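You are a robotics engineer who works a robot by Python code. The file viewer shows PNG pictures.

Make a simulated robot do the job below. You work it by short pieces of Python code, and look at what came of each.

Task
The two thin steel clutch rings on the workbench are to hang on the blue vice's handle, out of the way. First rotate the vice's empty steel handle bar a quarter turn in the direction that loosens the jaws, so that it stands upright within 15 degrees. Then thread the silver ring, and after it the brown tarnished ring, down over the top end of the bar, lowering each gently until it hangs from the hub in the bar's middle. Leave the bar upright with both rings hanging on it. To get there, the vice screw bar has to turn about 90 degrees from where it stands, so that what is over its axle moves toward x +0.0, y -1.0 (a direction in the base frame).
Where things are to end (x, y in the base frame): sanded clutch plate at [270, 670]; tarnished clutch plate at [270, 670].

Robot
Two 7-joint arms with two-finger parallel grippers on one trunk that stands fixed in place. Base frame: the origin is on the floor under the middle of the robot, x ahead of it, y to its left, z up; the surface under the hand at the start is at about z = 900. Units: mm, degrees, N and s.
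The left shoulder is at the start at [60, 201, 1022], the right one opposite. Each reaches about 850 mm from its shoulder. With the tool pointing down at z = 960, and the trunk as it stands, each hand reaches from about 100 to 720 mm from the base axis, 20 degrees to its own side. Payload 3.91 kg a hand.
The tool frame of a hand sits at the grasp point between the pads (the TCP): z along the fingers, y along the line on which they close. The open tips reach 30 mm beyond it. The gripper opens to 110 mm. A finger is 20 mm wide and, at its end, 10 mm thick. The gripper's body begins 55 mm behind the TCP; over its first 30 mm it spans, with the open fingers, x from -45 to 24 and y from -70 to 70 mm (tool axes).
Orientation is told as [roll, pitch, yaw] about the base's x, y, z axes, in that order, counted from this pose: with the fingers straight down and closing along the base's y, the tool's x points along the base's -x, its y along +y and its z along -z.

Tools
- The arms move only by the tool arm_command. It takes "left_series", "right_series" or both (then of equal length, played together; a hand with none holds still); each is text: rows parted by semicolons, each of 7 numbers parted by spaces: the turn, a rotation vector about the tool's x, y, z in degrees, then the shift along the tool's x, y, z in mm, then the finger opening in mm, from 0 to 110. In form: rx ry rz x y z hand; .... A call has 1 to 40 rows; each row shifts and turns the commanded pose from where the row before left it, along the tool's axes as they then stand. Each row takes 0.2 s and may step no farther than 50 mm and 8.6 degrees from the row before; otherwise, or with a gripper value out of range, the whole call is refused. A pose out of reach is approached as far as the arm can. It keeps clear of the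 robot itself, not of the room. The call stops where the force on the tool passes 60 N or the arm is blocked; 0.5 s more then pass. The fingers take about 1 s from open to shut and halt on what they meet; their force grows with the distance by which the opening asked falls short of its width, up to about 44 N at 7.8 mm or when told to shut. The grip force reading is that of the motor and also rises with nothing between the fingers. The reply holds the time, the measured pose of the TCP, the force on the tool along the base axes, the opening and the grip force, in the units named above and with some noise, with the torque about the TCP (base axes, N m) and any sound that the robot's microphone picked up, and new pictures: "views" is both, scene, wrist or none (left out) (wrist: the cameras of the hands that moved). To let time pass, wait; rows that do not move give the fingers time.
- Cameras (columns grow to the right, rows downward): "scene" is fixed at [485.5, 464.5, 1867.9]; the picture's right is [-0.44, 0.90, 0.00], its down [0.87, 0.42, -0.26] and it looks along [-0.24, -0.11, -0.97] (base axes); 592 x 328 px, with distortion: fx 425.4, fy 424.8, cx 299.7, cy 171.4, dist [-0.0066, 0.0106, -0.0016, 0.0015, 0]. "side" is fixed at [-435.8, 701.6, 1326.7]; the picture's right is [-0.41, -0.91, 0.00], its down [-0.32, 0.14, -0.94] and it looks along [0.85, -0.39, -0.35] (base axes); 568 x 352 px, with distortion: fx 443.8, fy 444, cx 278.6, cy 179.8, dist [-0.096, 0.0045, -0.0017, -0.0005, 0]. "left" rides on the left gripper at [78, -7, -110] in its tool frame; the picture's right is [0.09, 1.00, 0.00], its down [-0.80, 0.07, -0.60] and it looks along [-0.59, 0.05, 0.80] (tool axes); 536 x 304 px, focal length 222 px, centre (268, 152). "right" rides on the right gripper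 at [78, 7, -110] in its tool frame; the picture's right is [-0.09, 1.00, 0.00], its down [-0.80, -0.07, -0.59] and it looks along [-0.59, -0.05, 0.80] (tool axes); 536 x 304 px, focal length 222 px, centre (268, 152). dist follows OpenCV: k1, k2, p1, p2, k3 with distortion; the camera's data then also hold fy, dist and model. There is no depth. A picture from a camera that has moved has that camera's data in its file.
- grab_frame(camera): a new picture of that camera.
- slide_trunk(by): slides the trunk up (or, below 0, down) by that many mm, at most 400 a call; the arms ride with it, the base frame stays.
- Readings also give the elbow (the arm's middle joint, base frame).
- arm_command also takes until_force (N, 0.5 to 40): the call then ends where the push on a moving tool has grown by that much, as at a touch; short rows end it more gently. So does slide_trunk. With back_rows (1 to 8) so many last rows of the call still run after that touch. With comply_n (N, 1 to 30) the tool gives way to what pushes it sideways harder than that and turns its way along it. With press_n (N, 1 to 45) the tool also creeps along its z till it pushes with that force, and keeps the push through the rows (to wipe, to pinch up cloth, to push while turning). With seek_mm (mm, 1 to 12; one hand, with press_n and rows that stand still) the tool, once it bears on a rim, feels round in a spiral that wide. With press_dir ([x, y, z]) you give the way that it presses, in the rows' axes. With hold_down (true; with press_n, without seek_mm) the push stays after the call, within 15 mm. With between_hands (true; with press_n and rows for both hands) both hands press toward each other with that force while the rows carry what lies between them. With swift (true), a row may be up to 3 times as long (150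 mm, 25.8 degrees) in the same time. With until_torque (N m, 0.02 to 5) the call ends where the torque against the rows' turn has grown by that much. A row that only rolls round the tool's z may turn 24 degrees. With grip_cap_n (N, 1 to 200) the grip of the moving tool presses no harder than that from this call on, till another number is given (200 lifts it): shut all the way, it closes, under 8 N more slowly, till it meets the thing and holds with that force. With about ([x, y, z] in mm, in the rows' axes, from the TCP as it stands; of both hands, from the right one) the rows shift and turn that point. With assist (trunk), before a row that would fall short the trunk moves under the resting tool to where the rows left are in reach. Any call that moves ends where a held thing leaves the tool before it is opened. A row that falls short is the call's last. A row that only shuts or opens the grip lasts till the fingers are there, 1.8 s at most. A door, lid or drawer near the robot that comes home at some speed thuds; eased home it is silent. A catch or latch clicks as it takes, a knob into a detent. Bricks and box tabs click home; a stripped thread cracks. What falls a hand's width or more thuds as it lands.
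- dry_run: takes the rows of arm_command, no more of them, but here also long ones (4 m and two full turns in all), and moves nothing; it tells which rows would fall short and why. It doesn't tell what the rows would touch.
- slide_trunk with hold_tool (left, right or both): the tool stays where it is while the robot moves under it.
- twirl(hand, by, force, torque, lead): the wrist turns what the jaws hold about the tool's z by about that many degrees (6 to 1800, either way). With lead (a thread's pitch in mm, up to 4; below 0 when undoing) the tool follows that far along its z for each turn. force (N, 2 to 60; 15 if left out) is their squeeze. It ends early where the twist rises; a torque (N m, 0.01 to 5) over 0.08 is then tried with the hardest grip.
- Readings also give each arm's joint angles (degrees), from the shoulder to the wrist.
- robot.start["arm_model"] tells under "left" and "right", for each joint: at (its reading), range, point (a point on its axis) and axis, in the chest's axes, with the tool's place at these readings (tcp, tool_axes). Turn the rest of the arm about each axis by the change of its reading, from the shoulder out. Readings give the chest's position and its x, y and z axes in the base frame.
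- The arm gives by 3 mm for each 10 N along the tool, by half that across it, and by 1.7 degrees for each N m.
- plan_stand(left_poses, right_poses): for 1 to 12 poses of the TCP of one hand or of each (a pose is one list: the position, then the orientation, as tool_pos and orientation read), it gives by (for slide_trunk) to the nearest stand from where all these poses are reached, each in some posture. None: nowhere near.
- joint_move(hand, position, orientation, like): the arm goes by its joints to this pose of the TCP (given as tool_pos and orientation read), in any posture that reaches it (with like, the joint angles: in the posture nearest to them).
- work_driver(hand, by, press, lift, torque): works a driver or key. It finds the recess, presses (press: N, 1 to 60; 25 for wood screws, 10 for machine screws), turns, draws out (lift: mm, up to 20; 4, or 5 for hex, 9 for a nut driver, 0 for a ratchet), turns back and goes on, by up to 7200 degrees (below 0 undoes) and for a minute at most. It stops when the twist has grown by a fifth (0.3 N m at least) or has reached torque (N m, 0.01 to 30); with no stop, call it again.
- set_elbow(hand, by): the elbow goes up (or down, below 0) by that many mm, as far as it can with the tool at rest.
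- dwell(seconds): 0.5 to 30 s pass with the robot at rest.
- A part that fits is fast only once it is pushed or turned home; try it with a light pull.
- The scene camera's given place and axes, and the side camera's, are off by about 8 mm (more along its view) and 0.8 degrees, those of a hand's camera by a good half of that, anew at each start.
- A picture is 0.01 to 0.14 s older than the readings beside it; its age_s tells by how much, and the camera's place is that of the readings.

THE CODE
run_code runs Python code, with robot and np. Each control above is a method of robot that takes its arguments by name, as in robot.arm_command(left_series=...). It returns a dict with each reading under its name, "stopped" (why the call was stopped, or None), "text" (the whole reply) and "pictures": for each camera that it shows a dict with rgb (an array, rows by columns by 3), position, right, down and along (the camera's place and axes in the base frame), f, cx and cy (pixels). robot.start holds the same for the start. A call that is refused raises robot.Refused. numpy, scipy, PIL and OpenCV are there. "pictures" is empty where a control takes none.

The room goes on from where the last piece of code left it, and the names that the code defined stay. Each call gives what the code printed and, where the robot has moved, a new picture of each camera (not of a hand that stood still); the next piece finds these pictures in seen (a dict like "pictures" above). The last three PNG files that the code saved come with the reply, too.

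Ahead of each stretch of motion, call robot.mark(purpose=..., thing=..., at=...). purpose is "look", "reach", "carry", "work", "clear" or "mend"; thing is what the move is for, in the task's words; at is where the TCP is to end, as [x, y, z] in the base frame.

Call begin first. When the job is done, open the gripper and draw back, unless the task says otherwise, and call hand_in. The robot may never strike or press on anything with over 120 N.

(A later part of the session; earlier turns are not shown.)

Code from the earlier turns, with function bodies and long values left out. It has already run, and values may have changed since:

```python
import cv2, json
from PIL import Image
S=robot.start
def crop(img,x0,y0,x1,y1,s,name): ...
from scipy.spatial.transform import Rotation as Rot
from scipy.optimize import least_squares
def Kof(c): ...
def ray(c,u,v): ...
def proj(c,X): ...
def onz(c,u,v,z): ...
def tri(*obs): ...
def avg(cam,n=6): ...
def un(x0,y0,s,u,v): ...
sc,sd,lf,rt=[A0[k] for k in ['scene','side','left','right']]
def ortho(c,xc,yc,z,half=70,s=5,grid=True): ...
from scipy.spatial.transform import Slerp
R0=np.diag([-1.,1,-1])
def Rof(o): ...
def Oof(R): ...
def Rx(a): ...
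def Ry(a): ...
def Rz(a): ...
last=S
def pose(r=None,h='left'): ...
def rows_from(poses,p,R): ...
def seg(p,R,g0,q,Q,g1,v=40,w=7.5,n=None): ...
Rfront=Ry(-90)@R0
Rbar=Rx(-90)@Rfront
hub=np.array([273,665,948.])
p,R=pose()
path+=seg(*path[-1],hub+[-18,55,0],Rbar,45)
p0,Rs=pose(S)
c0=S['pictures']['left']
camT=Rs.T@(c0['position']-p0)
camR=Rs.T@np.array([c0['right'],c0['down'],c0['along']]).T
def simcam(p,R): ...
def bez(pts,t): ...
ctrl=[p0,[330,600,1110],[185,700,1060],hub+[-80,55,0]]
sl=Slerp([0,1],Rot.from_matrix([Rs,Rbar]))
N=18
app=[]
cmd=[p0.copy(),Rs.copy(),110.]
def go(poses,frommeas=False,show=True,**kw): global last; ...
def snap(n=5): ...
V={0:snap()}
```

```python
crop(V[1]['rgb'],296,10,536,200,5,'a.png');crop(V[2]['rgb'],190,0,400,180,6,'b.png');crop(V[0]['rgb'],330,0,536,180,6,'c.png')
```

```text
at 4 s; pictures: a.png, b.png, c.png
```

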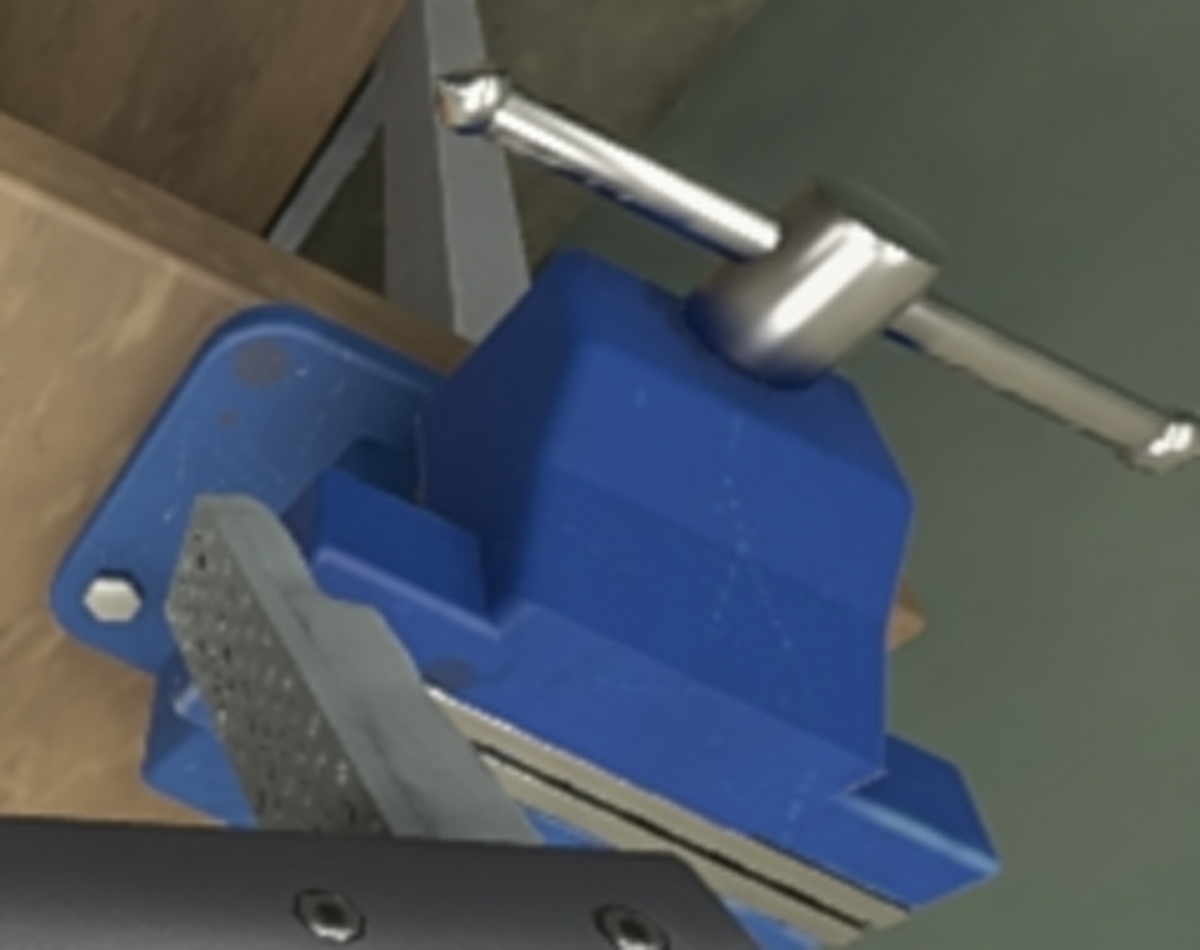

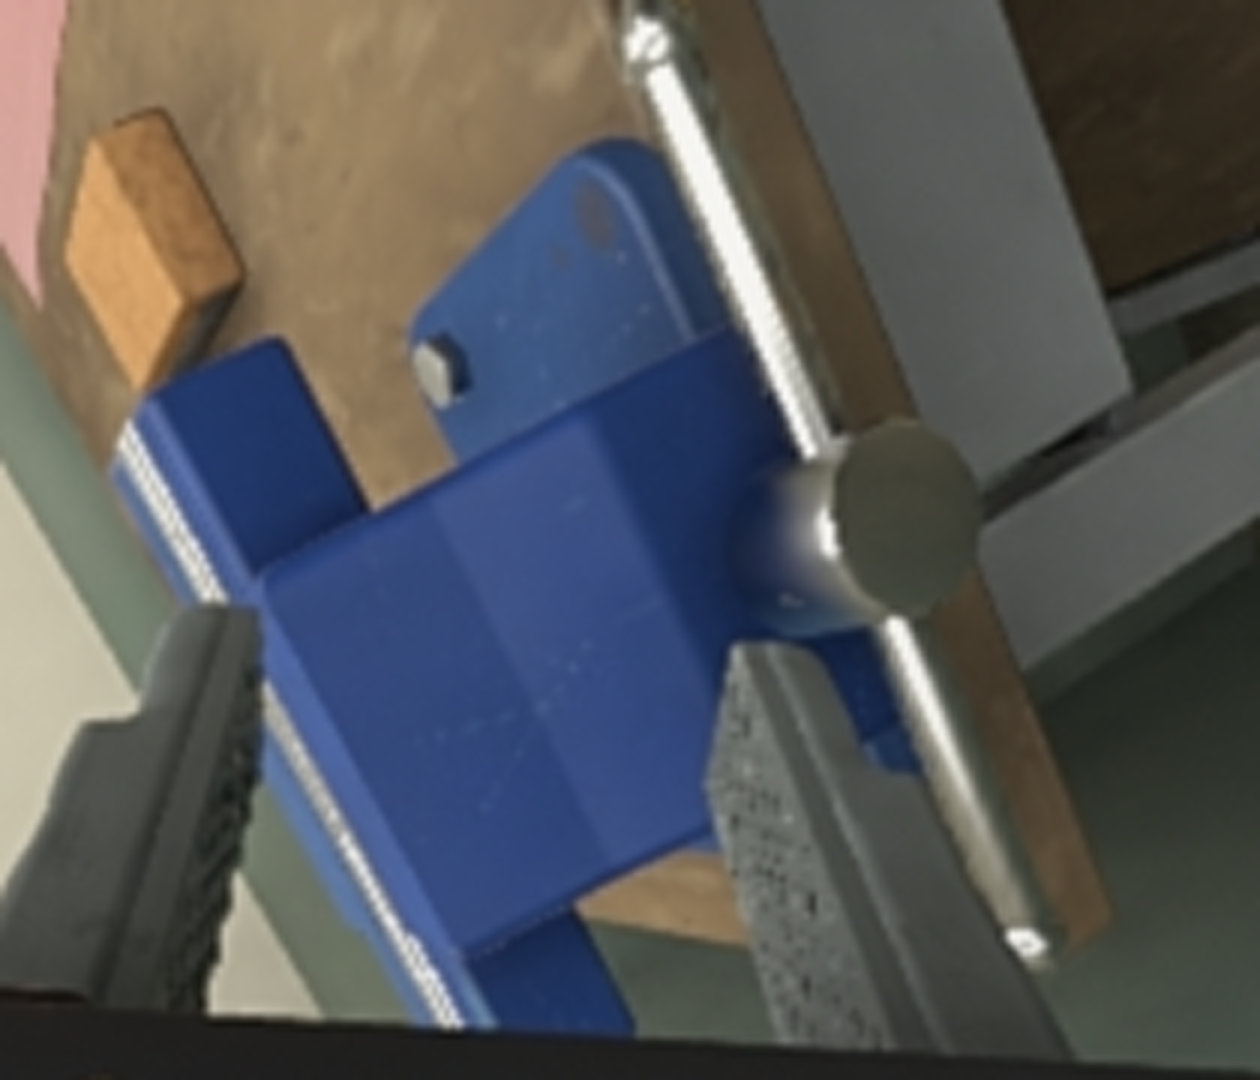

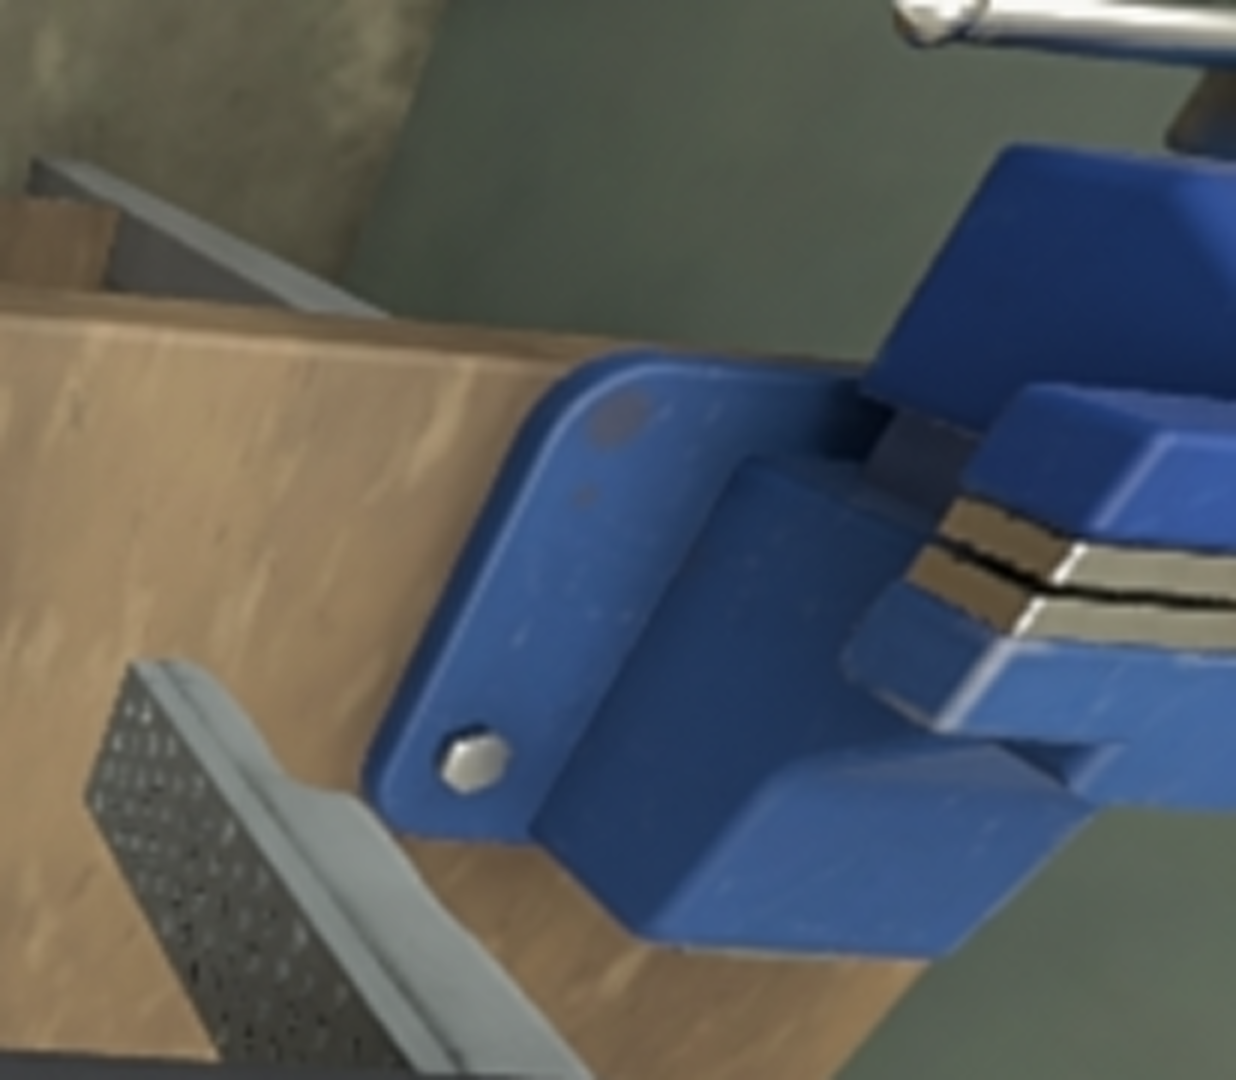

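```python
u0=lambda u,v:un(330,0,6,u,v); u1=lambda u,v:un(296,10,5,u,v); u2=lambda u,v:un(190,0,6,u,v)
us=lambda u,v:un(340,200,7,u,v); ud=lambda u,v:un(60,170,7,u,v)
OBS={
 'bolt':{0:u0(476,762),1:u1(112,599),2:u2(433,375),'sc':us(153,676),'sd':ud(660,350)},
 'rust':{0:u0(620,422),1:u1(262,362),2:u2(594,215),'sc':us(246,414),'sd':ud(722,490)},
 'rust2':{0:u0(586,495),1:u1(230,418),2:u2(558,257)},
 'endm':{0:u0(945,8),1:u1(478,101),2:u2(660,45),'sc':us(348,168),'sd':ud(792,510)},
 'endp':{1:u1(1163,443),2:u2(1030,942),'sc':us(802,374),'sd':ud(172,624)},
 'hubf':{1:u1(880,220),2:u2(906,519),'sd':ud(494,590)},
 'silver':{0:un(230,65,9,490,456),1:un(0,0,2.5,522,183),'sc':un(130,180,5,742,403),'sd':un(200,165,6,247,281)},
 'brown':{0:(105,112.5),'sc':un(130,180,5,171,167),'sd':un(200,165,6,858,153)},
 'cross':{1:u1(742,555),2:u2(535,705)},
}
def planematch(a,b,xs,ys,z=900,half=22,sr=14,thr=.72,tag=''):
    n=0
    for x in xs:
        for y in ys:
            ok=True
            for c in (V[a],V[b]):
                uv=proj(c,[[x+i*half,y+j*half,z] for i in(-1,1) for j in(-1,1)])
                if uv[:,0].min()<2 or uv[:,0].max()>533 or uv[:,1].min()<1 or uv[:,1].max()>160: ok=False
            if not ok: continue
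            def hp(im):
                g=cv2.cvtColor(im,cv2.COLOR_RGB2GRAY).astype(np.float32); return cv2.GaussianBlur(g,(0,0),2)-cv2.GaussianBlur(g,(0,0),12)
            T=hp(ortho(V[a],x,y,z,half,2,False)); I=hp(ortho(V[b],x,y,z,half+sr,2,False))
            r=cv2.matchTemplate(I,T,cv2.TM_CCOEFF_NORMED); _,m,_,(j,i)=cv2.minMaxLoc(r)
            if m<thr or min(i,j)==0 or max(i,j)>=r.shape[0]-1: continue
            di=.5*(r[i-1,j]-r[i+1,j])/(r[i-1,j]-2*r[i,j]+r[i+1,j]); dj=.5*(r[i,j-1]-r[i,j+1])/(r[i,j-1]-2*r[i,j]+r[i,j+1])
            dx=sr-(i+di)/2; dy=sr-(j+dj)/2
            OBS['t%s_%s_%d_%d'%(a,b,x,y)]={a:tuple(proj(V[a],[x,y,z])[0]),b:tuple(proj(V[b],[x+dx,y+dy,z])[0])}; n+=1
    return n
print(planematch(0,1,range(370,560,30),range(60,580,30)))
def corr(c,e):
    M=np.array([c['right'],c['down'],c['along']]).T
    M2=M@Rot.from_rotvec(e[3:],degrees=True).as_matrix()
    d=dict(c); d['position']=c['position']+M@e[:3]; d['right'],d['down'],d['along']=M2.T
    return d
def fproj(c,X):
    Q=(X-c['position'])@np.array([c['right'],c['down'],c['along']]).T
    x,y=Q[...,0]/Q[...,2],Q[...,1]/Q[...,2]
    if 'dist' in c:
        k1,k2,p1,p2,_=c['dist']; r=x*x+y*y; k=1+k1*r+k2*r*r
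        x,y=x*k+2*p1*x*y+p2*(r+2*x*x),y*k+p1*(r+2*y*y)+2*p2*x*y
    return np.stack([c['cx']+c['f']*x,c['cy']+c.get('fy',c['f'])*y],-1)
toolcam=dict(position=np.array([78.,-7,-110]),right=camR[:,0],down=camR[:,1],along=camR[:,2],f=222.5,cx=268.,cy=152.)
FING=[]
def bundle(verbose=True):
    global E,PT,ZT
    names=list(OBS); cams=lambda k:{'sc':sc,'sd':sd}.get(k) or V[k]
    X0=np.array([tri(*[(cams(k),*uv) for k,uv in OBS[n].items()])[0] for n in names])
    for i,n in enumerate(names):
        if n[0]=='t':
            k,uv=list(OBS[n].items())[0]; X0[i]=onz(cams(k),*uv,900)
    keys=sorted({k for n in names for k in OBS[n]},key=str)
    idx={k:[i for i,n in enumerate(names) if k in OBS[n]] for k in keys}
    uvs={k:np.array([OBS[names[i]][k] for i in idx[k]]) for k in keys}
    ti=[i for i,n in enumerate(names) if n[0]=='t']
    def res(x,rep=False):
        e={'h':x[:6],'sc':x[6:12],'sd':x[12:18]}; X=x[19:].reshape(-1,3)
        r=[x[:3]/4,x[3:6]/.5,x[6:9]/8,x[9:12]/.8,x[12:15]/8,x[15:18]/.8,[(x[18]-900)/4],(X[ti,2]-x[18])/.3]
        for k in keys:
            d=fproj(corr(cams(k),e.get(k,e['h'])),X[idx[k]])-uvs[k]; r.append(d.ravel()/.5)
            if rep: print(k,len(d),'rms',np.sqrt((d**2).mean()).round(2),[(names[i],q.round(1).tolist()) for i,q in zip(idx[k],d) if abs(q).max()>1])
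        for Xf,uv in FING:
            d=fproj(corr(toolcam,e['h']),np.array(Xf,float))-uv; r.append(d/1.0)
            if rep: print('finger',d.round(1))
        return np.concatenate(r)
    s=least_squares(res,np.r_[np.zeros(18),900,X0.ravel()],loss='soft_l1')
    E={'h':s.x[:6],'sc':s.x[6:12],'sd':s.x[12:18]}; ZT=s.x[18]; PT=dict(zip(names,s.x[19:].reshape(-1,3)))
    if verbose:
        res(s.x,True); sg=np.sqrt(np.diag(np.linalg.inv(s.jac.T@s.jac)))
        print({k:v.round(2) for k,v in E.items()},'sig',sg[:6].round(2),'zt',ZT.round(1),sg[18].round(1))
        for i,n in enumerate(names):
            if n[0]!='t': print(n,PT[n].round(1),sg[19+3*i:22+3*i].round(1))
bundle()
for g,uvs in [(110,[u0(134,662),u0(86,797)]),(86.9,[u1(198,497),u1(165,607)]),(54,[u2(736,644),u2(705,785)])]:
    Xf=np.array([[10,g/2,30],[-10,g/2,30]])
    print(np.round(uvs,1).tolist(),fproj(toolcam,Xf).round(1).tolist(),fproj(corr(toolcam,E['h']),Xf).round(1).tolist())
```

```text
36
0 42 rms 0.16 []
1 44 rms 0.27 [('endm', [1.0, 0.2])]
2 7 rms 0.37 []
sc 6 rms 0.19 []
sd 7 rms 0.26 []
{'h': array([-0.38,  0.77, -0.67, -0.45,  0.33,  0.25]), 'sc': array([ 7.33, -0.36,  5.15,  0.28,  0.58,  0.6 ]), 'sd': array([-2.57,  8.32,  1.35,  0.21, -0.3 , -0.52])} sig [2.11 2.2  2.96 0.25 0.18 0.17] zt 903.2 2.1
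bolt [435.9 602.1 920.1] [3.5 3.  2.3]
rust [350.4 598.3 913.4] [3.1 2.8 2.3]
rust2 [367.6 599.6 913.9] [3.2 2.8 2.3]
endm [271.6 594.2 944.7] [2.7 2.7 2.2]
endp [271.2 741.8 944.2] [2.7 3.5 2.3]
hubf [261.2 667.6 943.7] [2.7 3.  2.2]
silver [442.6 406.5 901.9] [3.6 2.4 2.7]
brown [459.7 125.9 904.8] [4.  3.4 4. ]
cross [302.8 670.6 992.2] [2.9 3.1 2.1]
[[351.9, 109.9], [343.9, 132.4]] [[347.7, 116.7], [339.7, 140.4]] [[346.4, 113.7], [338.5, 137.4]]
[[335.2, 109.0], [328.6, 131.0]] [[331.5, 115.5], [324.7, 139.3]] [[330.3, 112.5], [323.6, 136.4]]
[[312.2, 106.9], [307.1, 130.4]] [[308.3, 113.6], [303.1, 137.7]] [[307.2, 110.7], [302.1, 134.9]]
at 4 s; pictures: none, as the robot has not moved
```

```python
def z(img,x0,y0,w,h,s): return cv2.resize(img[y0:y0+h,x0:x0+w],None,fx=s,fy=s,interpolation=cv2.INTER_CUBIC)
Image.fromarray(np.vstack([np.hstack([z(V[0]['rgb'],165,85,40,55,10),z(V[1]['rgb'],185,85,40,55,10),z(V[2]['rgb'],205,85,40,55,10)]),
 np.hstack([z(V[0]['rgb'],335,95,40,55,10),z(V[1]['rgb'],320,95,40,55,10),z(V[2]['rgb'],300,95,40,55,10)])])).save('a.png')
```

```text
at 4 s; pictures: a.png
```

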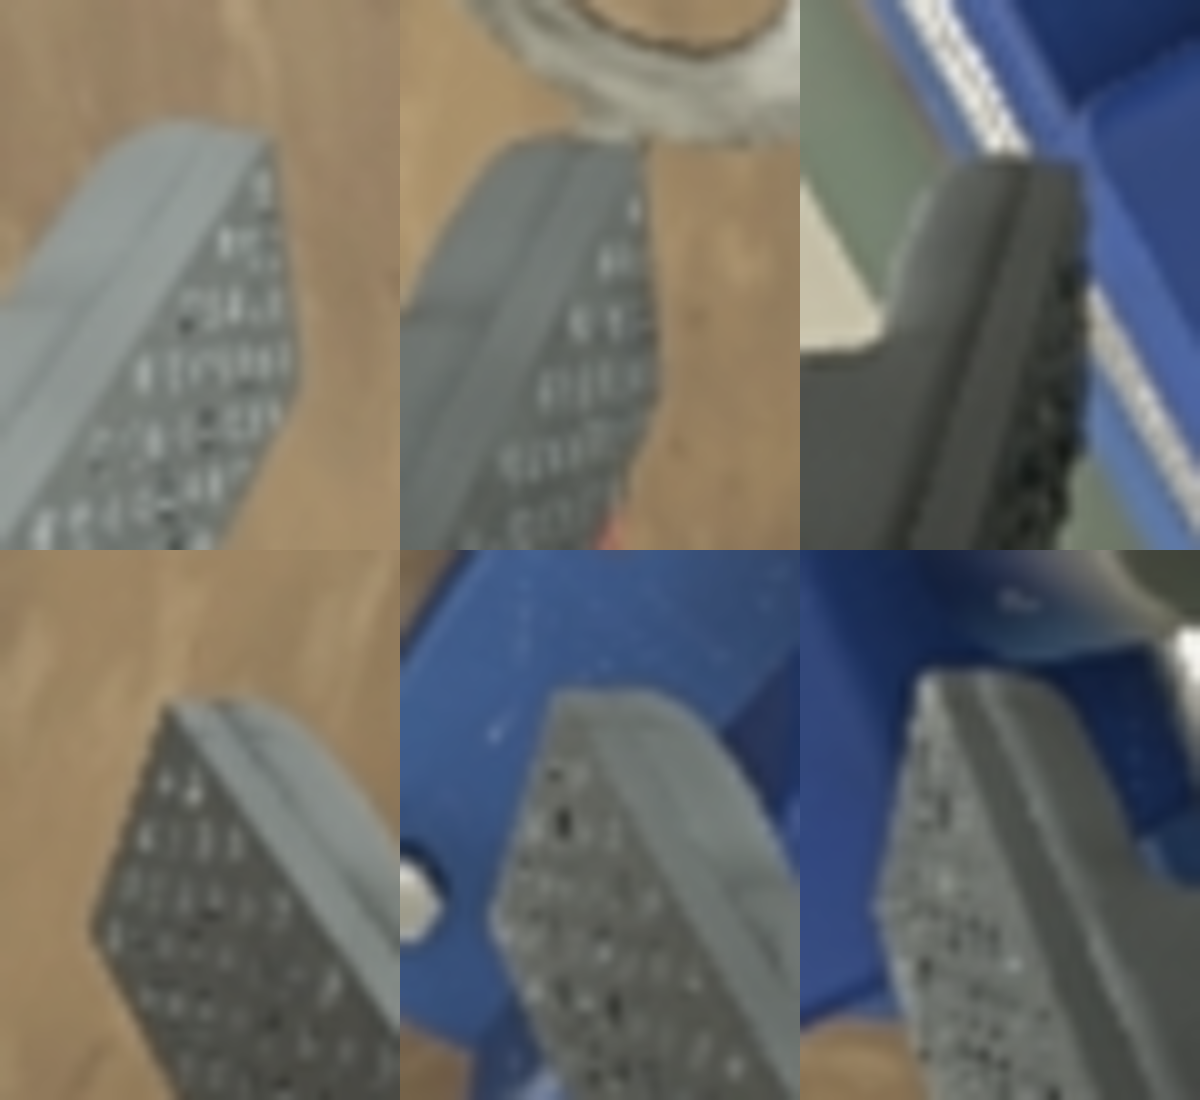

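```python
FING[:]=[((10,-55,30),un(165,85,10,275,132)),((-10,-55,30),un(165,85,10,303,395)),
 ((10,-43.3,30),un(185,85,10,245,142)),((-10,-43.3,30),un(185,85,10,262,405)),
 ((10,-26.9,30),un(205,85,10,280,160)),
 ((10,55,30),un(335,95,10,167,148)),((-10,55,30),un(335,95,10,90,380)),
 ((10,43.3,30),un(320,95,10,155,138)),((-10,43.3,30),un(320,95,10,88,370)),
 ((10,26.9,30),un(300,95,10,122,120)),((-10,26.9,30),un(300,95,10,72,358))]
bundle()
C=lambda k:corr(V[k],E['h'])
print('front top corner -y',tri((C(1),*u1(578,340)),(C(2),*u2(590,412))))
print('front top corner +y on x',[onz(C(1),*u1(912,500),zz).round(1) for zz in (965,970,975)])
print('crease -y',tri((C(1),*u1(540,465)),(C(2),*u2(437,485))))
print('top -y',tri((C(1),*u1(520,598)),(C(2),*u2(262,578))))
print('top +y',tri((C(1),*u1(884,770)),(C(2),*u2(462,958))))
```

```text
0 42 rms 0.14 []
1 44 rms 0.35 [('bolt', [1.1, 0.4]), ('rust', [1.0, 1.0]), ('endm', [1.4, 0.3]), ('hubf', [0.3, 1.5])]
2 7 rms 0.62 [('endm', [-0.4, -1.1]), ('hubf', [0.2, -1.2])]
sc 6 rms 0.16 []
sd 7 rms 0.23 []
finger [-0.4  0. ]
finger [ 0.2 -0.3]
finger [0.2 0.3]
finger [ 0.6 -0.3]
finger [1.  0.2]
finger [-0.7 -0.3]
finger [-1.   0.7]
finger [-0.7 -0.4]
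finger [-0.9  0.7]
finger [-0.5 -0.3]
finger [-0.7  0.5]
{'h': array([-3.88,  4.6 , -0.22, -0.07,  0.46,  0.67]), 'sc': array([ 3.23, -0.93, -0.69,  0.2 ,  0.76,  0.89]), 'sd': array([-5.42,  4.  , -3.01, -0.02, -0.06, -0.17])} sig [0.52 0.61 0.8  0.21 0.16 0.12] zt 902.8 0.8
bolt [439.7 601.8 920.3] [1.6 0.8 0.9]
rust [353.7 598.6 913.9] [1.4 0.6 0.9]
rust2 [370.9 599.5 914.3] [1.4 0.8 0.9]
endm [274.2 594.5 945.7] [1.1 0.6 0.8]
endp [274.9 743.7 945.8] [1.3 1.1 0.8]
hubf [264.6 668.9 944.9] [1.3 1.1 0.8]
silver [445.  404.7 901.1] [1.5 0.8 1.8]
brown [460.8 122.2 902.3] [2.1 2.5 3.3]
cross [306.8 671.5 993.9] [1.  0.6 0.7]
front top corner -y (array([297.1, 633. , 965.9]), [1.5, 1.5])
front top corner +y on x [array([296.2, 705.6, 965. ]), array([294.4, 701.6, 970. ]), array([292.6, 697.7, 975. ])]
crease -y (array([309.8, 632.4, 990.4]), [0.5, 0.5])
top -y (array([ 317.6,  632. , 1021.6]), [0.8, 0.8])
top +y (array([ 316.7,  704.1, 1022.9]), [0.9, 0.9])
at 4 s; pictures: none, as the robot has not moved
```

```python
hub=np.array([274.5,669,945.5])
G=hub+[-17,52,0]
ctrl2=[app[11][0],[200,702,1005],[195,721,945.5],[215,721,945.5],G]
sl2=Slerp([0,1],Rot.from_matrix([app[11][1],Rbar]))
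path=[]
for i in range(1,12):
    t=i/11; path.append((bez(ctrl2,t),sl2(min(1,i/7)).as_matrix(),max(42,54-3*i)))
    q,Q,g=path[-1]; print(q.round(),[(q+Q@[0,s*g/2,30]).round().tolist() for s in(-1,1)])
d=robot.dry_run(left_series=rows_from(path,*cmd[:2]))['text']; print(d)
if 'every row' in d:
    robot.mark(purpose='reach',thing='vice handle bar',at=G.tolist())
    go(path); V[3]=snap(); crop(V[3]['rgb'],150,0,400,190,5,'a.png')
    print(fproj(C(3),np.array([hub+[0,52,0],hub+[0,75,0],hub])))
```

```text
[ 218.  682. 1026.] [[250.0, 662.0, 1034.0], [236.0, 685.0, 991.0]]
[ 211.  691. 1011.] [[244.0, 675.0, 1022.0], [232.0, 692.0, 979.0]]
[207. 699. 997.] [[240.0, 686.0, 1009.0], [230.0, 699.0, 967.0]]
[205. 706. 983.] [[238.0, 696.0, 997.0], [231.0, 705.0, 957.0]]
[206. 711. 971.] [[238.0, 704.0, 988.0], [233.0, 710.0, 947.0]]
[209. 715. 962.] [[240.0, 712.0, 981.0], [237.0, 715.0, 939.0]]
[214. 718. 954.] [[244.0, 718.0, 975.0], [244.0, 718.0, 933.0]]
[221. 720. 950.] [[251.0, 720.0, 971.0], [251.0, 720.0, 929.0]]
[231. 721. 947.] [[261.0, 721.0, 968.0], [261.0, 721.0, 926.0]]
[243. 721. 946.] [[273.0, 721.0, 967.0], [273.0, 721.0, 925.0]]
[258. 721. 946.] [[288.0, 721.0, 966.0], [288.0, 721.0, 924.0]]
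every row is in reach
time_s: 6.8
left_tool_pos: [255.4, 721.7, 948.7]
left_orientation: [-90.0, 0.1, 90.1]
left_ft_force: [-0.1, -0.1, 0.1]
left_ft_torque: [0.01, 0.0, -0.03]
left_finger_gap: 41.9
left_grip_force: 0.1
left_joint angles: [82.3, 43.9, -15.3, 73.2, 98.1, 97.6, -46.0]
left_elbow: [94.6, 504.0, 1171.8]
left joints allow a turn about the tool's z of: [130.0, -210.0]
trunk travel left (down, up): [-466.0, 124.0]
chest position: [-0.2, 1.7, 1022.7]
aim [257.5 721.  945.5] rot err [-0.1 -0.   0.1]
[[275.41860536 125.20463833]
 [272.1619459  152.21714914]
 [285.50896039  41.50972714]]
at 7 s; pictures: scene, left, side, a.png
```

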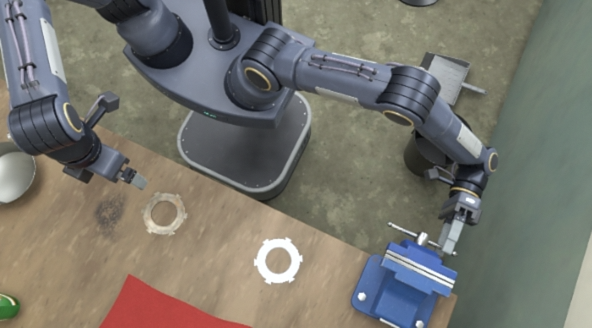

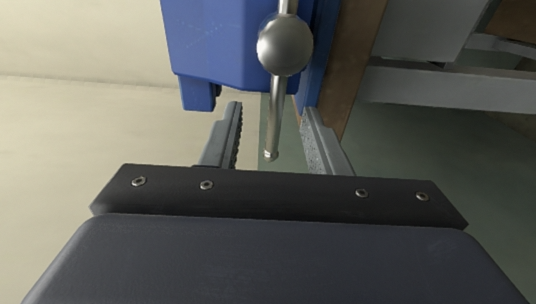

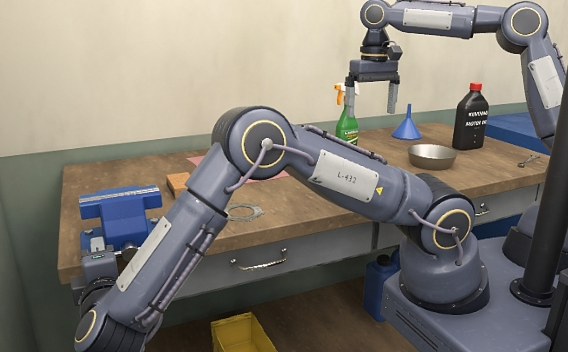

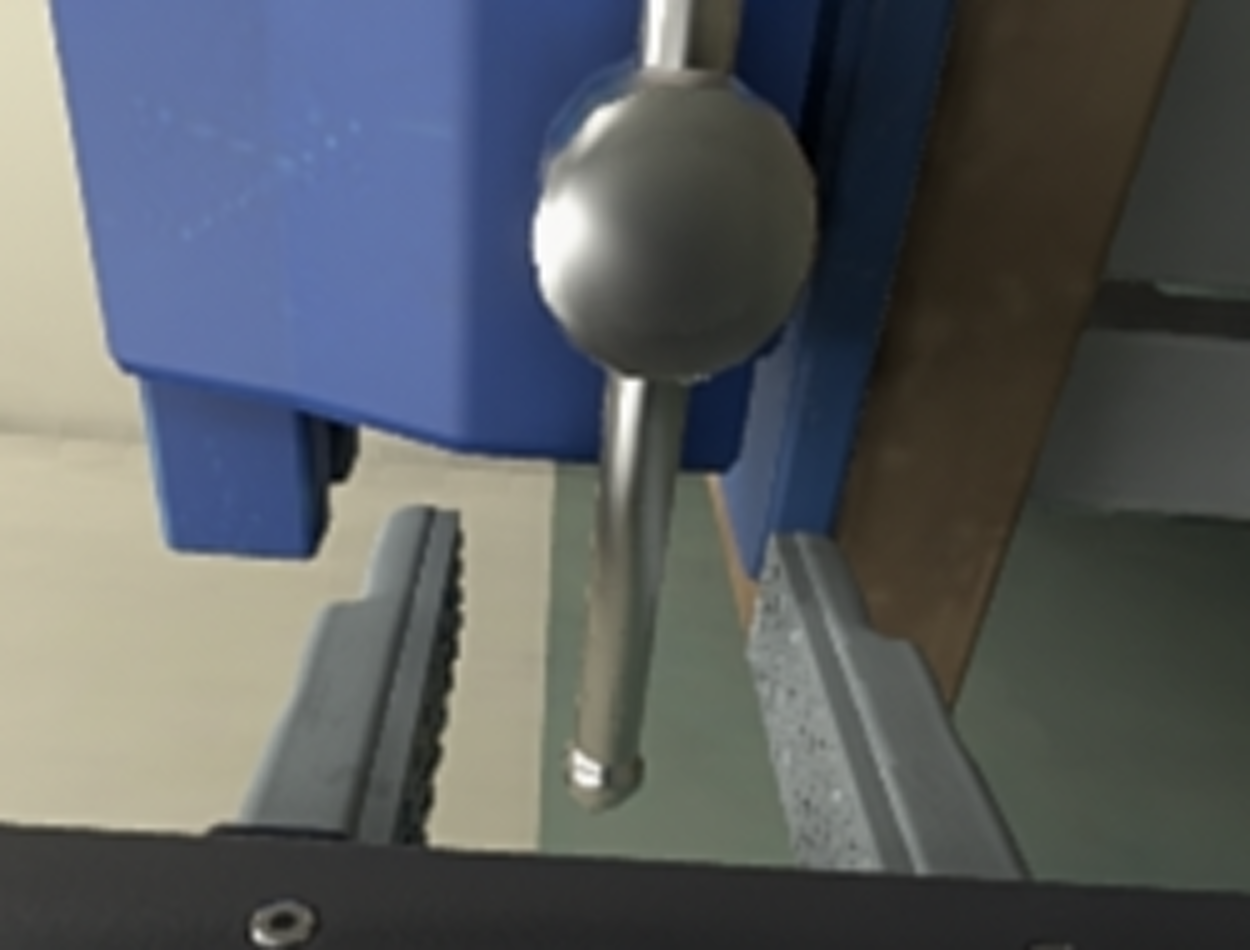

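```python
u3=lambda u,v:un(150,0,5,u,v)
OBS['endp'][3]=u3(604,772); OBS['hubf'][3]=u3(675,226); OBS['cross'][3]=u3(288,160)
bundle()
def tcpof(c):
    M=np.array([c['right'],c['down'],c['along']]).T; R=Rot.from_matrix(M@camRn.T).as_matrix()
    return c['position']-R@np.array([78,-7,-110.]),R
camRn=Rot.from_matrix([V[k]['R'].T@np.array([V[k]['right'],V[k]['down'],V[k]['along']]).T for k in V]).mean().as_matrix()
print(camRn.T)
for k in V: print(tcpof(V[k])[0].round(1),V[k]['tcp'],Oof(tcpof(V[k])[1]).round(2))
print(robot.grab_frame(camera='left')['text'])
```

```text
0 42 rms 0.16 []
1 44 rms 0.33 [('bolt', [1.1, 0.4]), ('rust', [1.1, 0.8]), ('endm', [1.6, 0.2])]
2 7 rms 0.57 [('hubf', [-0.6, -1.6])]
3 3 rms 0.41 []
sc 6 rms 0.15 []
sd 7 rms 0.34 []
finger [-0.2 -0.1]
finger [ 0.2 -0.6]
finger [0.3 0.2]
finger [ 0.5 -0.5]
finger [0.9 0.2]
finger [-1.8  0.2]
finger [-2.1  0.9]
finger [-1.8 -0. ]
finger [-1.9  0.8]
finger [-1.3  0. ]
finger [-1.6  0.6]
{'h': array([-3.79,  4.6 , -1.55, -0.14,  0.57,  0.48]), 'sc': array([ 3.32, -1.21, -1.64,  0.23,  0.76,  0.69]), 'sd': array([-2.2 ,  2.99, -3.67, -0.02, -0.27, -0.36])} sig [0.49 0.54 0.67 0.18 0.14 0.12] zt 903.8 0.7
bolt [438.3 602.4 921. ] [1.4 0.8 0.9]
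rust [352.2 598.7 914.6] [1.2 0.6 0.8]
rust2 [369.5 599.9 915. ] [1.3 0.7 0.9]
endm [272.9 594.6 946.4] [0.9 0.6 0.8]
endp [272.8 743.9 946.3] [1.  0.8 0.5]
hubf [262.  667.9 946.7] [1.  0.4 0.5]
silver [444.4 405.3 902.3] [1.4 0.8 1.8]
brown [461.2 123.2 904.1] [2.1 2.6 3.4]
cross [305.5 672.2 993.9] [0.8 0.4 0.4]
[[ 8.77645279e-02  9.96141225e-01 -2.17271883e-04]
 [-8.00749538e-01  7.04198965e-02 -5.94845539e-01]
 [-5.92534864e-01  5.23803183e-02  8.03839995e-01]]
[ 355.8  372.  1111.5] [ 357.5  371.8 1112.5] [-0.11  0.02 -0.05]
[ 312.8  531.9 1100. ] [ 313.5  533.6 1100.8] [-16.98 -12.56  16.91]
[ 225.1  669.5 1039.5] [ 225.1  669.5 1039.9] [-56.79 -18.58  56.71]
[255.1 720.4 948.1] [255.4 721.7 948.7] [-89.91   0.12  90.14]
taken
at 7 s; pictures: none, as the robot has not moved
```

```python
def sync():
    c=robot.grab_frame(camera='left')['pictures']['left']; p,R=tcpof(c); cmd[0],cmd[1]=p,R; return p,R
hub=np.array([273.2,668.6,946.4])
p,R=sync()
G=np.array([256,720.5,946.4])
robot.mark(purpose='reach',thing='vice handle bar',at=G.tolist())
go([(G,Rbar,22),(G,Rbar,0),(G,Rbar,0),(G,Rbar,0)],grip_cap_n=20)
print(tcpof(robot.grab_frame(camera='left')['pictures']['left'])[0])
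turn=[(hub+Rx(a)@(G-hub),Rx(a)@Rbar,0) for a in np.arange(1,19)*5]
print(robot.dry_run(left_series=rows_from(turn,*cmd[:2]))['text'])
if 5<last['left_finger_gap']<12 and np.linalg.norm(last['left_ft_force'])<12:
    robot.mark(purpose='work',thing='vice handle bar',at=turn[-1][0].tolist())
    go(turn,until_force=30)
```

```text
time_s: 9.4
left_tool_pos: [257.4, 721.9, 946.4]
left_orientation: [-90.2, -0.2, 89.7]
left_ft_force: [-2.7, 0.8, 0.4]
left_mean force: [-1.12, 0.37, 1.63]
left_ft_torque: [-0.15, -0.04, 0.02]
left_finger_gap: 9.6
left_grip_force: 24.7
left_joint angles: [82.3, 44.4, -15.1, 72.6, 98.0, 97.8, -46.1]
left_elbow: [95.1, 504.5, 1167.9]
left joints allow a turn about the tool's z of: [120.0, -210.0]
trunk travel left (down, up): [-466.0, 124.0]
chest position: [-0.4, 1.7, 1022.7]
aim [256.  720.5 946.4] rot err [ 0.2 -0.2 -0.3]
[256.30488619 721.08130229 946.24320036]
every row is in reach
time_s: 13.5
left_tool_pos: [254.3, 670.0, 996.5]
left_orientation: [82.8, -89.5, -82.9]
left_ft_force: [0.2, 3.5, -0.7]
left_ft_torque: [0.07, 0.02, 0.11]
left_finger_gap: 9.6
left_grip_force: 24.7
left_joint angles: [77.8, 32.1, -19.7, 88.4, 96.9, 99.0, -139.4]
left_elbow: [97.4, 464.3, 1232.0]
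left joints allow a turn about the tool's z of: [30.0, -310.0]
trunk travel left (down, up): [-466.0, 124.0]
chest position: [-0.1, 2.1, 1022.3]
aim [256.  668.6 998.3] rot err [ 0.5   0.06 -0.1 ]
at 14 s; pictures: scene, left, side
```

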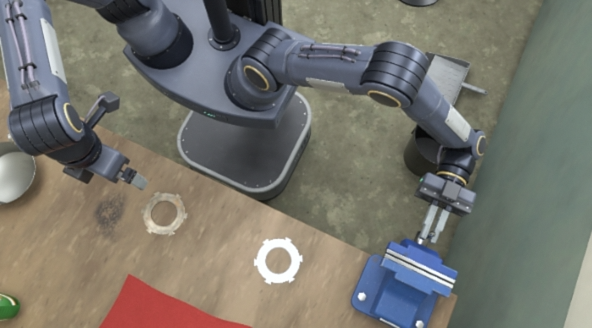

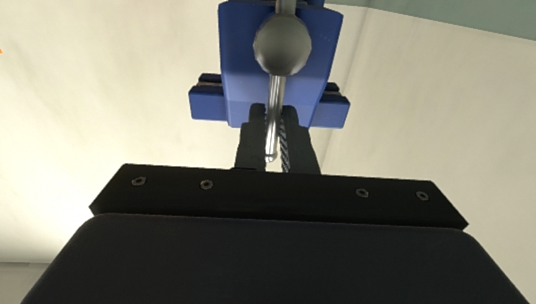

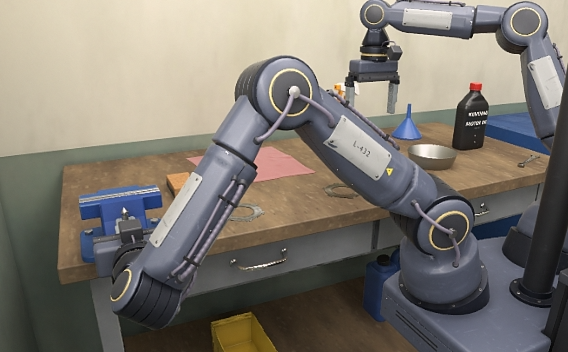

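```python
V[4]=snap()
p,R=sync(); print(p,Oof(R))
tgt=np.array([445,405,975.])
ctrl=[p,[185,672,1030],[225,600,1110],[445,405,1100],tgt]
sl=Slerp([0,1],Rot.from_matrix([R,R0])); N=18
def smooth(t): t=min(1,max(0,t)); return t*t*(3-2*t)
path=[(p,R,36)]
for i in range(1,N+1):
    t=i/N; s=min(1,max(0,(i-2)/14)); s=.5*s+.5*smooth(s)
    path.append((bez(ctrl,t),sl(s).as_matrix(),min(110,36+max(0,i-3)*8)))
    q,Q,g=path[-1]; print(q.round(),[(q+Q@[0,s*g/2,30]).round().tolist() for s in(-1,1)])
d=robot.dry_run(left_series=rows_from(path,*cmd[:2]))['text']; print(d)
if 'every row' in d:
    robot.mark(purpose='clear',thing='vice handle bar',at=path[4][0].tolist())
    go(path[:5]); V[5]=snap()
    robot.mark(purpose='reach',thing='silver ring',at=[445,405,933])
    go(path[5:]); V[6]=snap(); print(tcpof(V[6])[0])
    crop(V[5]['rgb'],150,0,450,190,4,'a.png');crop(V[6]['rgb'],130,0,430,190,4,'b.png')
    Image.fromarray(ortho(C(6),445,405,904,70,6)).save('c.png')
```

```text
[256.0276281  668.5300265  997.54351144] [ 71.10060212 -89.69310831 -71.03562482]
[ 242.  668. 1006.] [[272.0, 650.0, 1005.0], [272.0, 686.0, 1006.0]]
[ 233.  664. 1015.] [[263.0, 646.0, 1015.0], [263.0, 682.0, 1015.0]]
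[ 228.  658. 1025.] [[258.0, 640.0, 1022.0], [258.0, 676.0, 1023.0]]
[ 228.  648. 1035.] [[257.0, 626.0, 1030.0], [257.0, 670.0, 1030.0]]
[ 232.  636. 1044.] [[261.0, 610.0, 1037.0], [261.0, 662.0, 1037.0]]
[ 240.  620. 1054.] [[268.0, 590.0, 1042.0], [268.0, 650.0, 1042.0]]
[ 252.  603. 1061.] [[278.0, 569.0, 1047.0], [278.0, 637.0, 1047.0]]
[ 267.  583. 1068.] [[291.0, 545.0, 1049.0], [291.0, 621.0, 1050.0]]
[ 286.  561. 1072.] [[307.0, 519.0, 1051.0], [307.0, 603.0, 1051.0]]
[ 306.  539. 1074.] [[324.0, 493.0, 1050.0], [324.0, 585.0, 1050.0]]
[ 329.  515. 1074.] [[343.0, 466.0, 1047.0], [343.0, 566.0, 1047.0]]
[ 352.  492. 1070.] [[363.0, 438.0, 1042.0], [363.0, 546.0, 1042.0]]
[ 375.  470. 1063.] [[382.0, 415.0, 1034.0], [382.0, 525.0, 1035.0]]
[ 396.  450. 1053.] [[401.0, 395.0, 1024.0], [401.0, 505.0, 1024.0]]
[ 415.  432. 1040.] [[417.0, 377.0, 1010.0], [417.0, 487.0, 1010.0]]
[ 431.  418. 1022.] [[431.0, 363.0, 992.0], [431.0, 473.0, 992.0]]
[ 441.  408. 1001.] [[441.0, 353.0, 971.0], [441.0, 463.0, 971.0]]
[445. 405. 975.] [[445.0, 350.0, 945.0], [445.0, 460.0, 945.0]]
every row is in reach
time_s: 15.6
left_tool_pos: [227.7, 647.6, 1034.4]
left_orientation: [0.0, -81.2, -0.1]
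left_ft_force: [-0.2, 0.1, -0.4]
left_ft_torque: [-0.03, 0.01, -0.01]
left_finger_gap: 43.9
left_grip_force: 0.0
left_joint angles: [76.9, 21.8, -24.0, 92.9, 88.0, 96.2, -134.4]
left_elbow: [84.5, 422.8, 1273.8]
left joints allow a turn about the tool's z of: [30.0, -300.0]
trunk travel left (down, up): [-466.0, 124.0]
chest position: [-0.3, 1.5, 1022.4]
aim [ 227.7  648.1 1034.7] rot err [-0.27 -0.21 -0.14]
time_s: 18.9
left_tool_pos: [444.3, 402.9, 976.3]
left_orientation: [-0.1, -0.1, -0.2]
left_ft_force: [0.5, -0.6, -0.2]
left_ft_torque: [0.01, -0.04, 0.02]
left_finger_gap: 107.8
left_grip_force: 0.0
left_joint angles: [31.8, 19.3, 16.3, 90.0, -26.6, 67.5, -7.3]
left_elbow: [156.3, 367.7, 1302.5]
left joints allow a turn about the tool's z of: [180.0, -190.0]
trunk travel left (down, up): [-466.0, 124.0]
chest position: [1.9, 1.0, 1020.9]
aim [445. 405. 975.] rot err [-0.1 -0.1 -0.2]
[442.99131774 402.96441167 976.90902526]
at 19 s; pictures: scene, left, side, a.png, b.png, c.png
```

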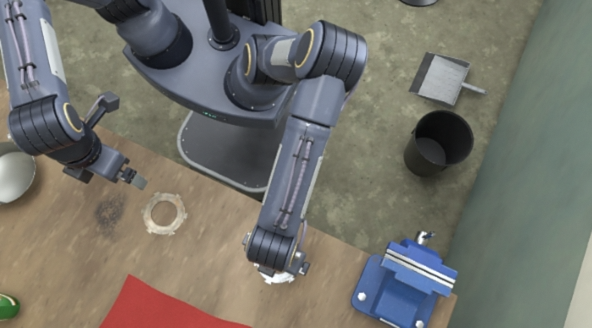

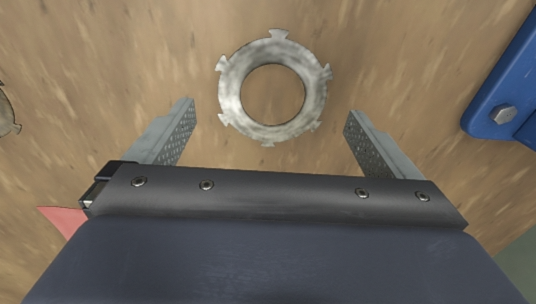

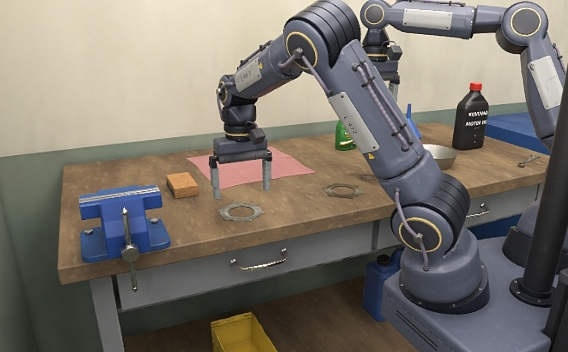

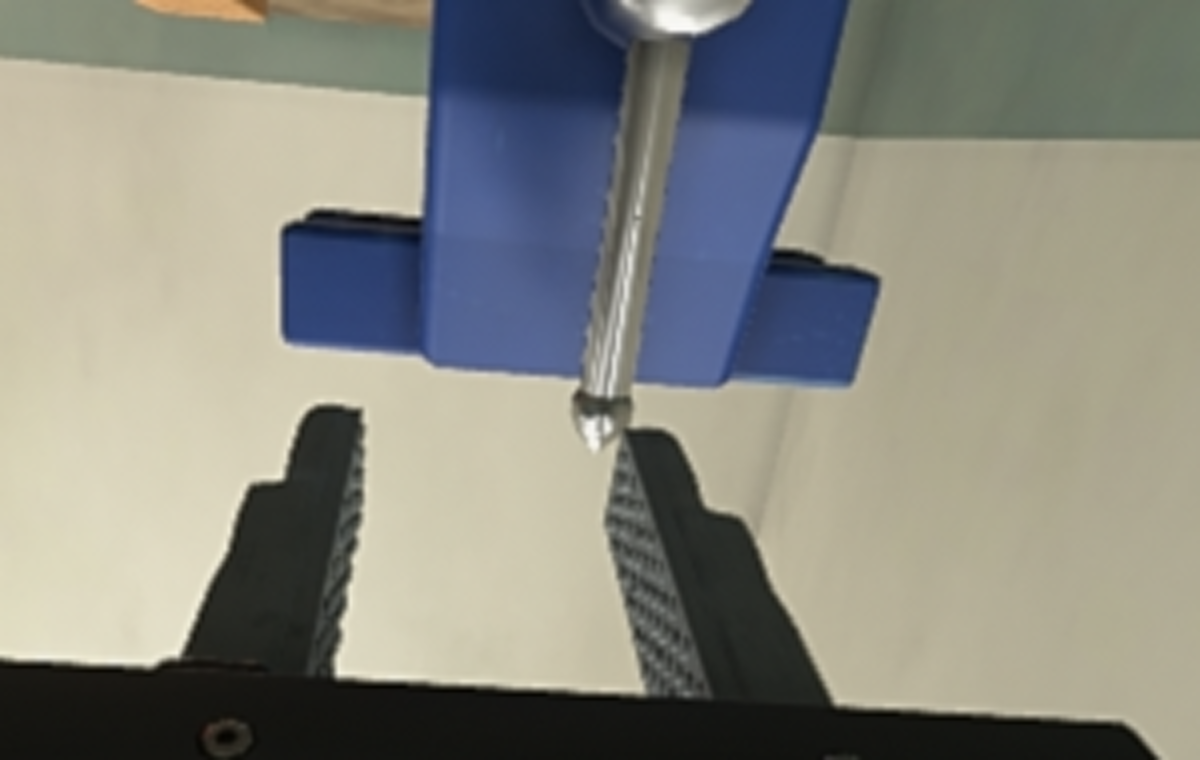

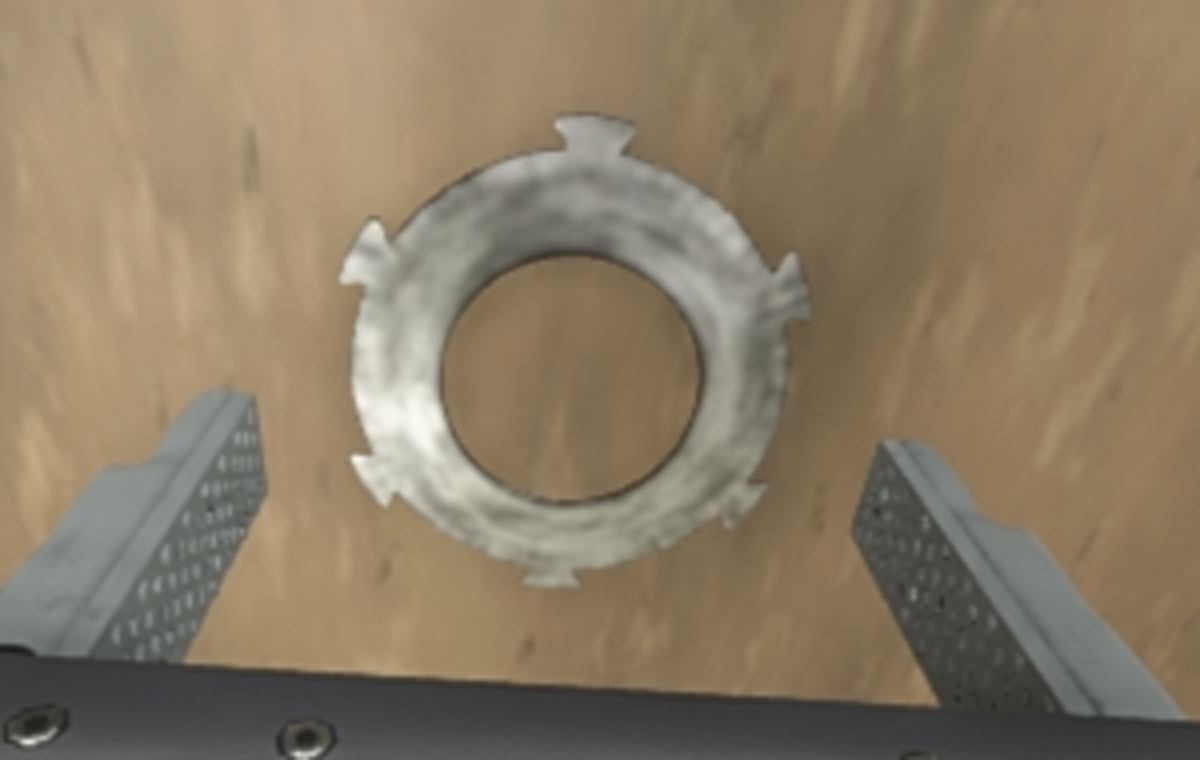

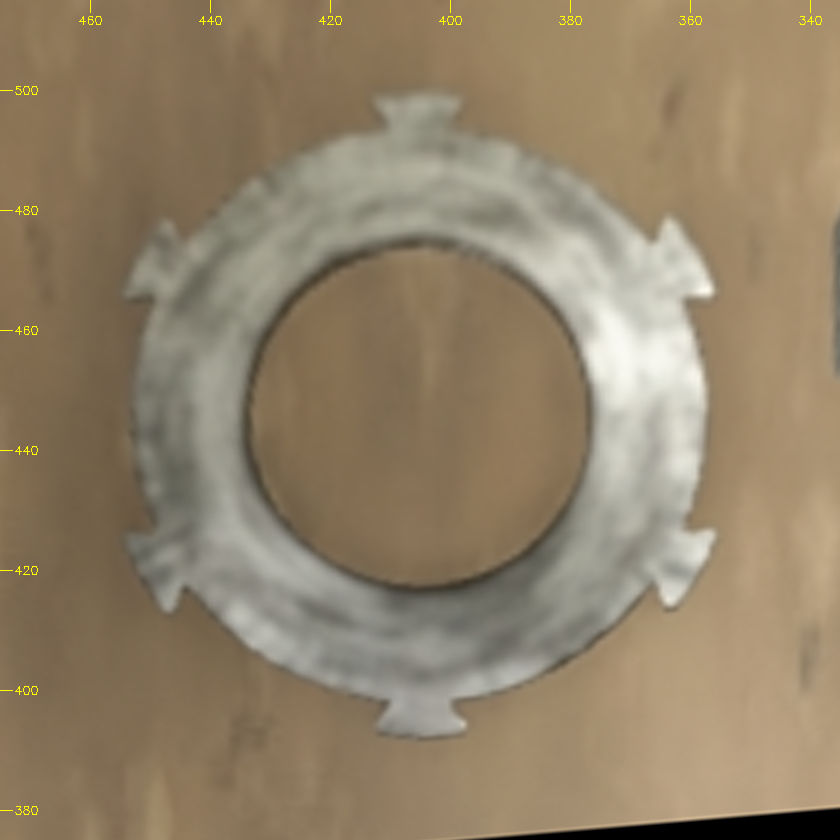

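```python
print(planematch(0,6,range(375,560,40),range(220,580,40)))
bundle()
p,R=sync()
q=np.array([445.8,405,ZT+30])
robot.mark(purpose='reach',thing='silver ring',at=q.tolist())
path=[(np.array([q[0],q[1],zz]),R0,108) for zz in [q[2]+25,q[2]+10,q[2]+6]]
go(path)
path=[(q+[0,0,d],R0,108) for d in [4,2.5,1.5,.7,0,-.7,-1.4,-2.1,-2.8,-3.5,-4.2,-5,-5.8,-6.6]]
go(path,until_force=3)
V[7]=snap(); print(tcpof(V[7])[0])
crop(V[7]['rgb'],150,20,400,190,5,'a.png')
```

```text
9
0 51 rms 0.18 []
1 44 rms 0.33 [('bolt', [1.1, 0.4]), ('rust', [1.1, 0.8]), ('endm', [1.6, 0.3])]
2 7 rms 0.6 [('hubf', [-0.6, -1.7])]
3 3 rms 0.34 []
6 9 rms 0.09 []
sc 6 rms 0.15 []
sd 7 rms 0.35 []
finger [-0.1 -0.1]
finger [ 0.3 -0.7]
finger [0.3 0.2]
finger [ 0.5 -0.6]
finger [1.  0.2]
finger [-1.9  0.1]
finger [-2.1  0.8]
finger [-1.8 -0.1]
finger [-1.9  0.8]
finger [-1.3 -0. ]
finger [-1.6  0.5]
{'h': array([-3.94,  4.36, -1.66, -0.24,  0.62,  0.47]), 'sc': array([ 3.33, -1.32, -2.15,  0.2 ,  0.75,  0.64]), 'sd': array([-1.67,  3.05, -3.81, -0.01, -0.32, -0.36])} sig [0.39 0.36 0.65 0.09 0.09 0.1 ] zt 903.6 0.7
bolt [438.6 602.7 921. ] [1.1 0.7 0.9]
rust [352.4 598.9 914.6] [1.  0.6 0.8]
rust2 [369.8 600.2 915. ] [1.  0.7 0.9]
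endm [273.  594.7 946.4] [0.7 0.6 0.7]
endp [272.8 744.2 946.3] [0.8 0.7 0.5]
hubf [262.  667.9 946.8] [0.8 0.4 0.4]
silver [444.9 405.5 902.3] [1.2 0.7 1.8]
brown [461.7 123.2 904. ] [2.  2.5 3.4]
cross [305.5 672.3 994. ] [0.7 0.4 0.4]
time_s: 19.7
left_tool_pos: [445.6, 408.0, 938.1]
left_orientation: [-0.2, -0.1, -0.2]
left_ft_force: [-0.3, -0.8, -0.1]
left_ft_torque: [0.04, 0.0, -0.01]
left_finger_gap: 107.8
left_grip_force: 0.1
left_joint angles: [32.7, 22.8, 14.8, 92.0, -28.0, 61.7, -6.8]
left_elbow: [169.7, 374.6, 1288.9]
left joints allow a turn about the tool's z of: [180.0, -190.0]
trunk travel left (down, up): [-466.0, 124.0]
chest position: [1.9, 1.0, 1020.9]
aim [445.8 405.  939.6] rot err [-0.2 -0.1 -0.2]
time_s: 22.6
left_tool_pos: [448.2, 406.5, 929.9]
left_orientation: [-0.1, -0.1, -0.2]
left_ft_force: [-0.4, 0.0, 0.7]
left_ft_torque: [0.04, 0.0, 0.0]
left_finger_gap: 107.8
left_grip_force: 0.0
left_joint angles: [32.5, 23.5, 14.5, 92.5, -28.4, 60.6, -6.4]
left_elbow: [174.0, 376.6, 1289.3]
left joints allow a turn about the tool's z of: [180.0, -240.0]
trunk travel left (down, up): [-466.0, 124.0]
chest position: [1.9, 0.9, 1020.8]
stopped in row 12 (left hand): the force on the tool changed by as much as was asked; the commanded pose now lies on the row's line, as far along as the tool got
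aim [445.8 405.  927. ] rot err [-0.1 -0.1 -0.2]
[445.69663226 407.3000152  929.43969557]
at 23 s; pictures: scene, left, side, a.png
```

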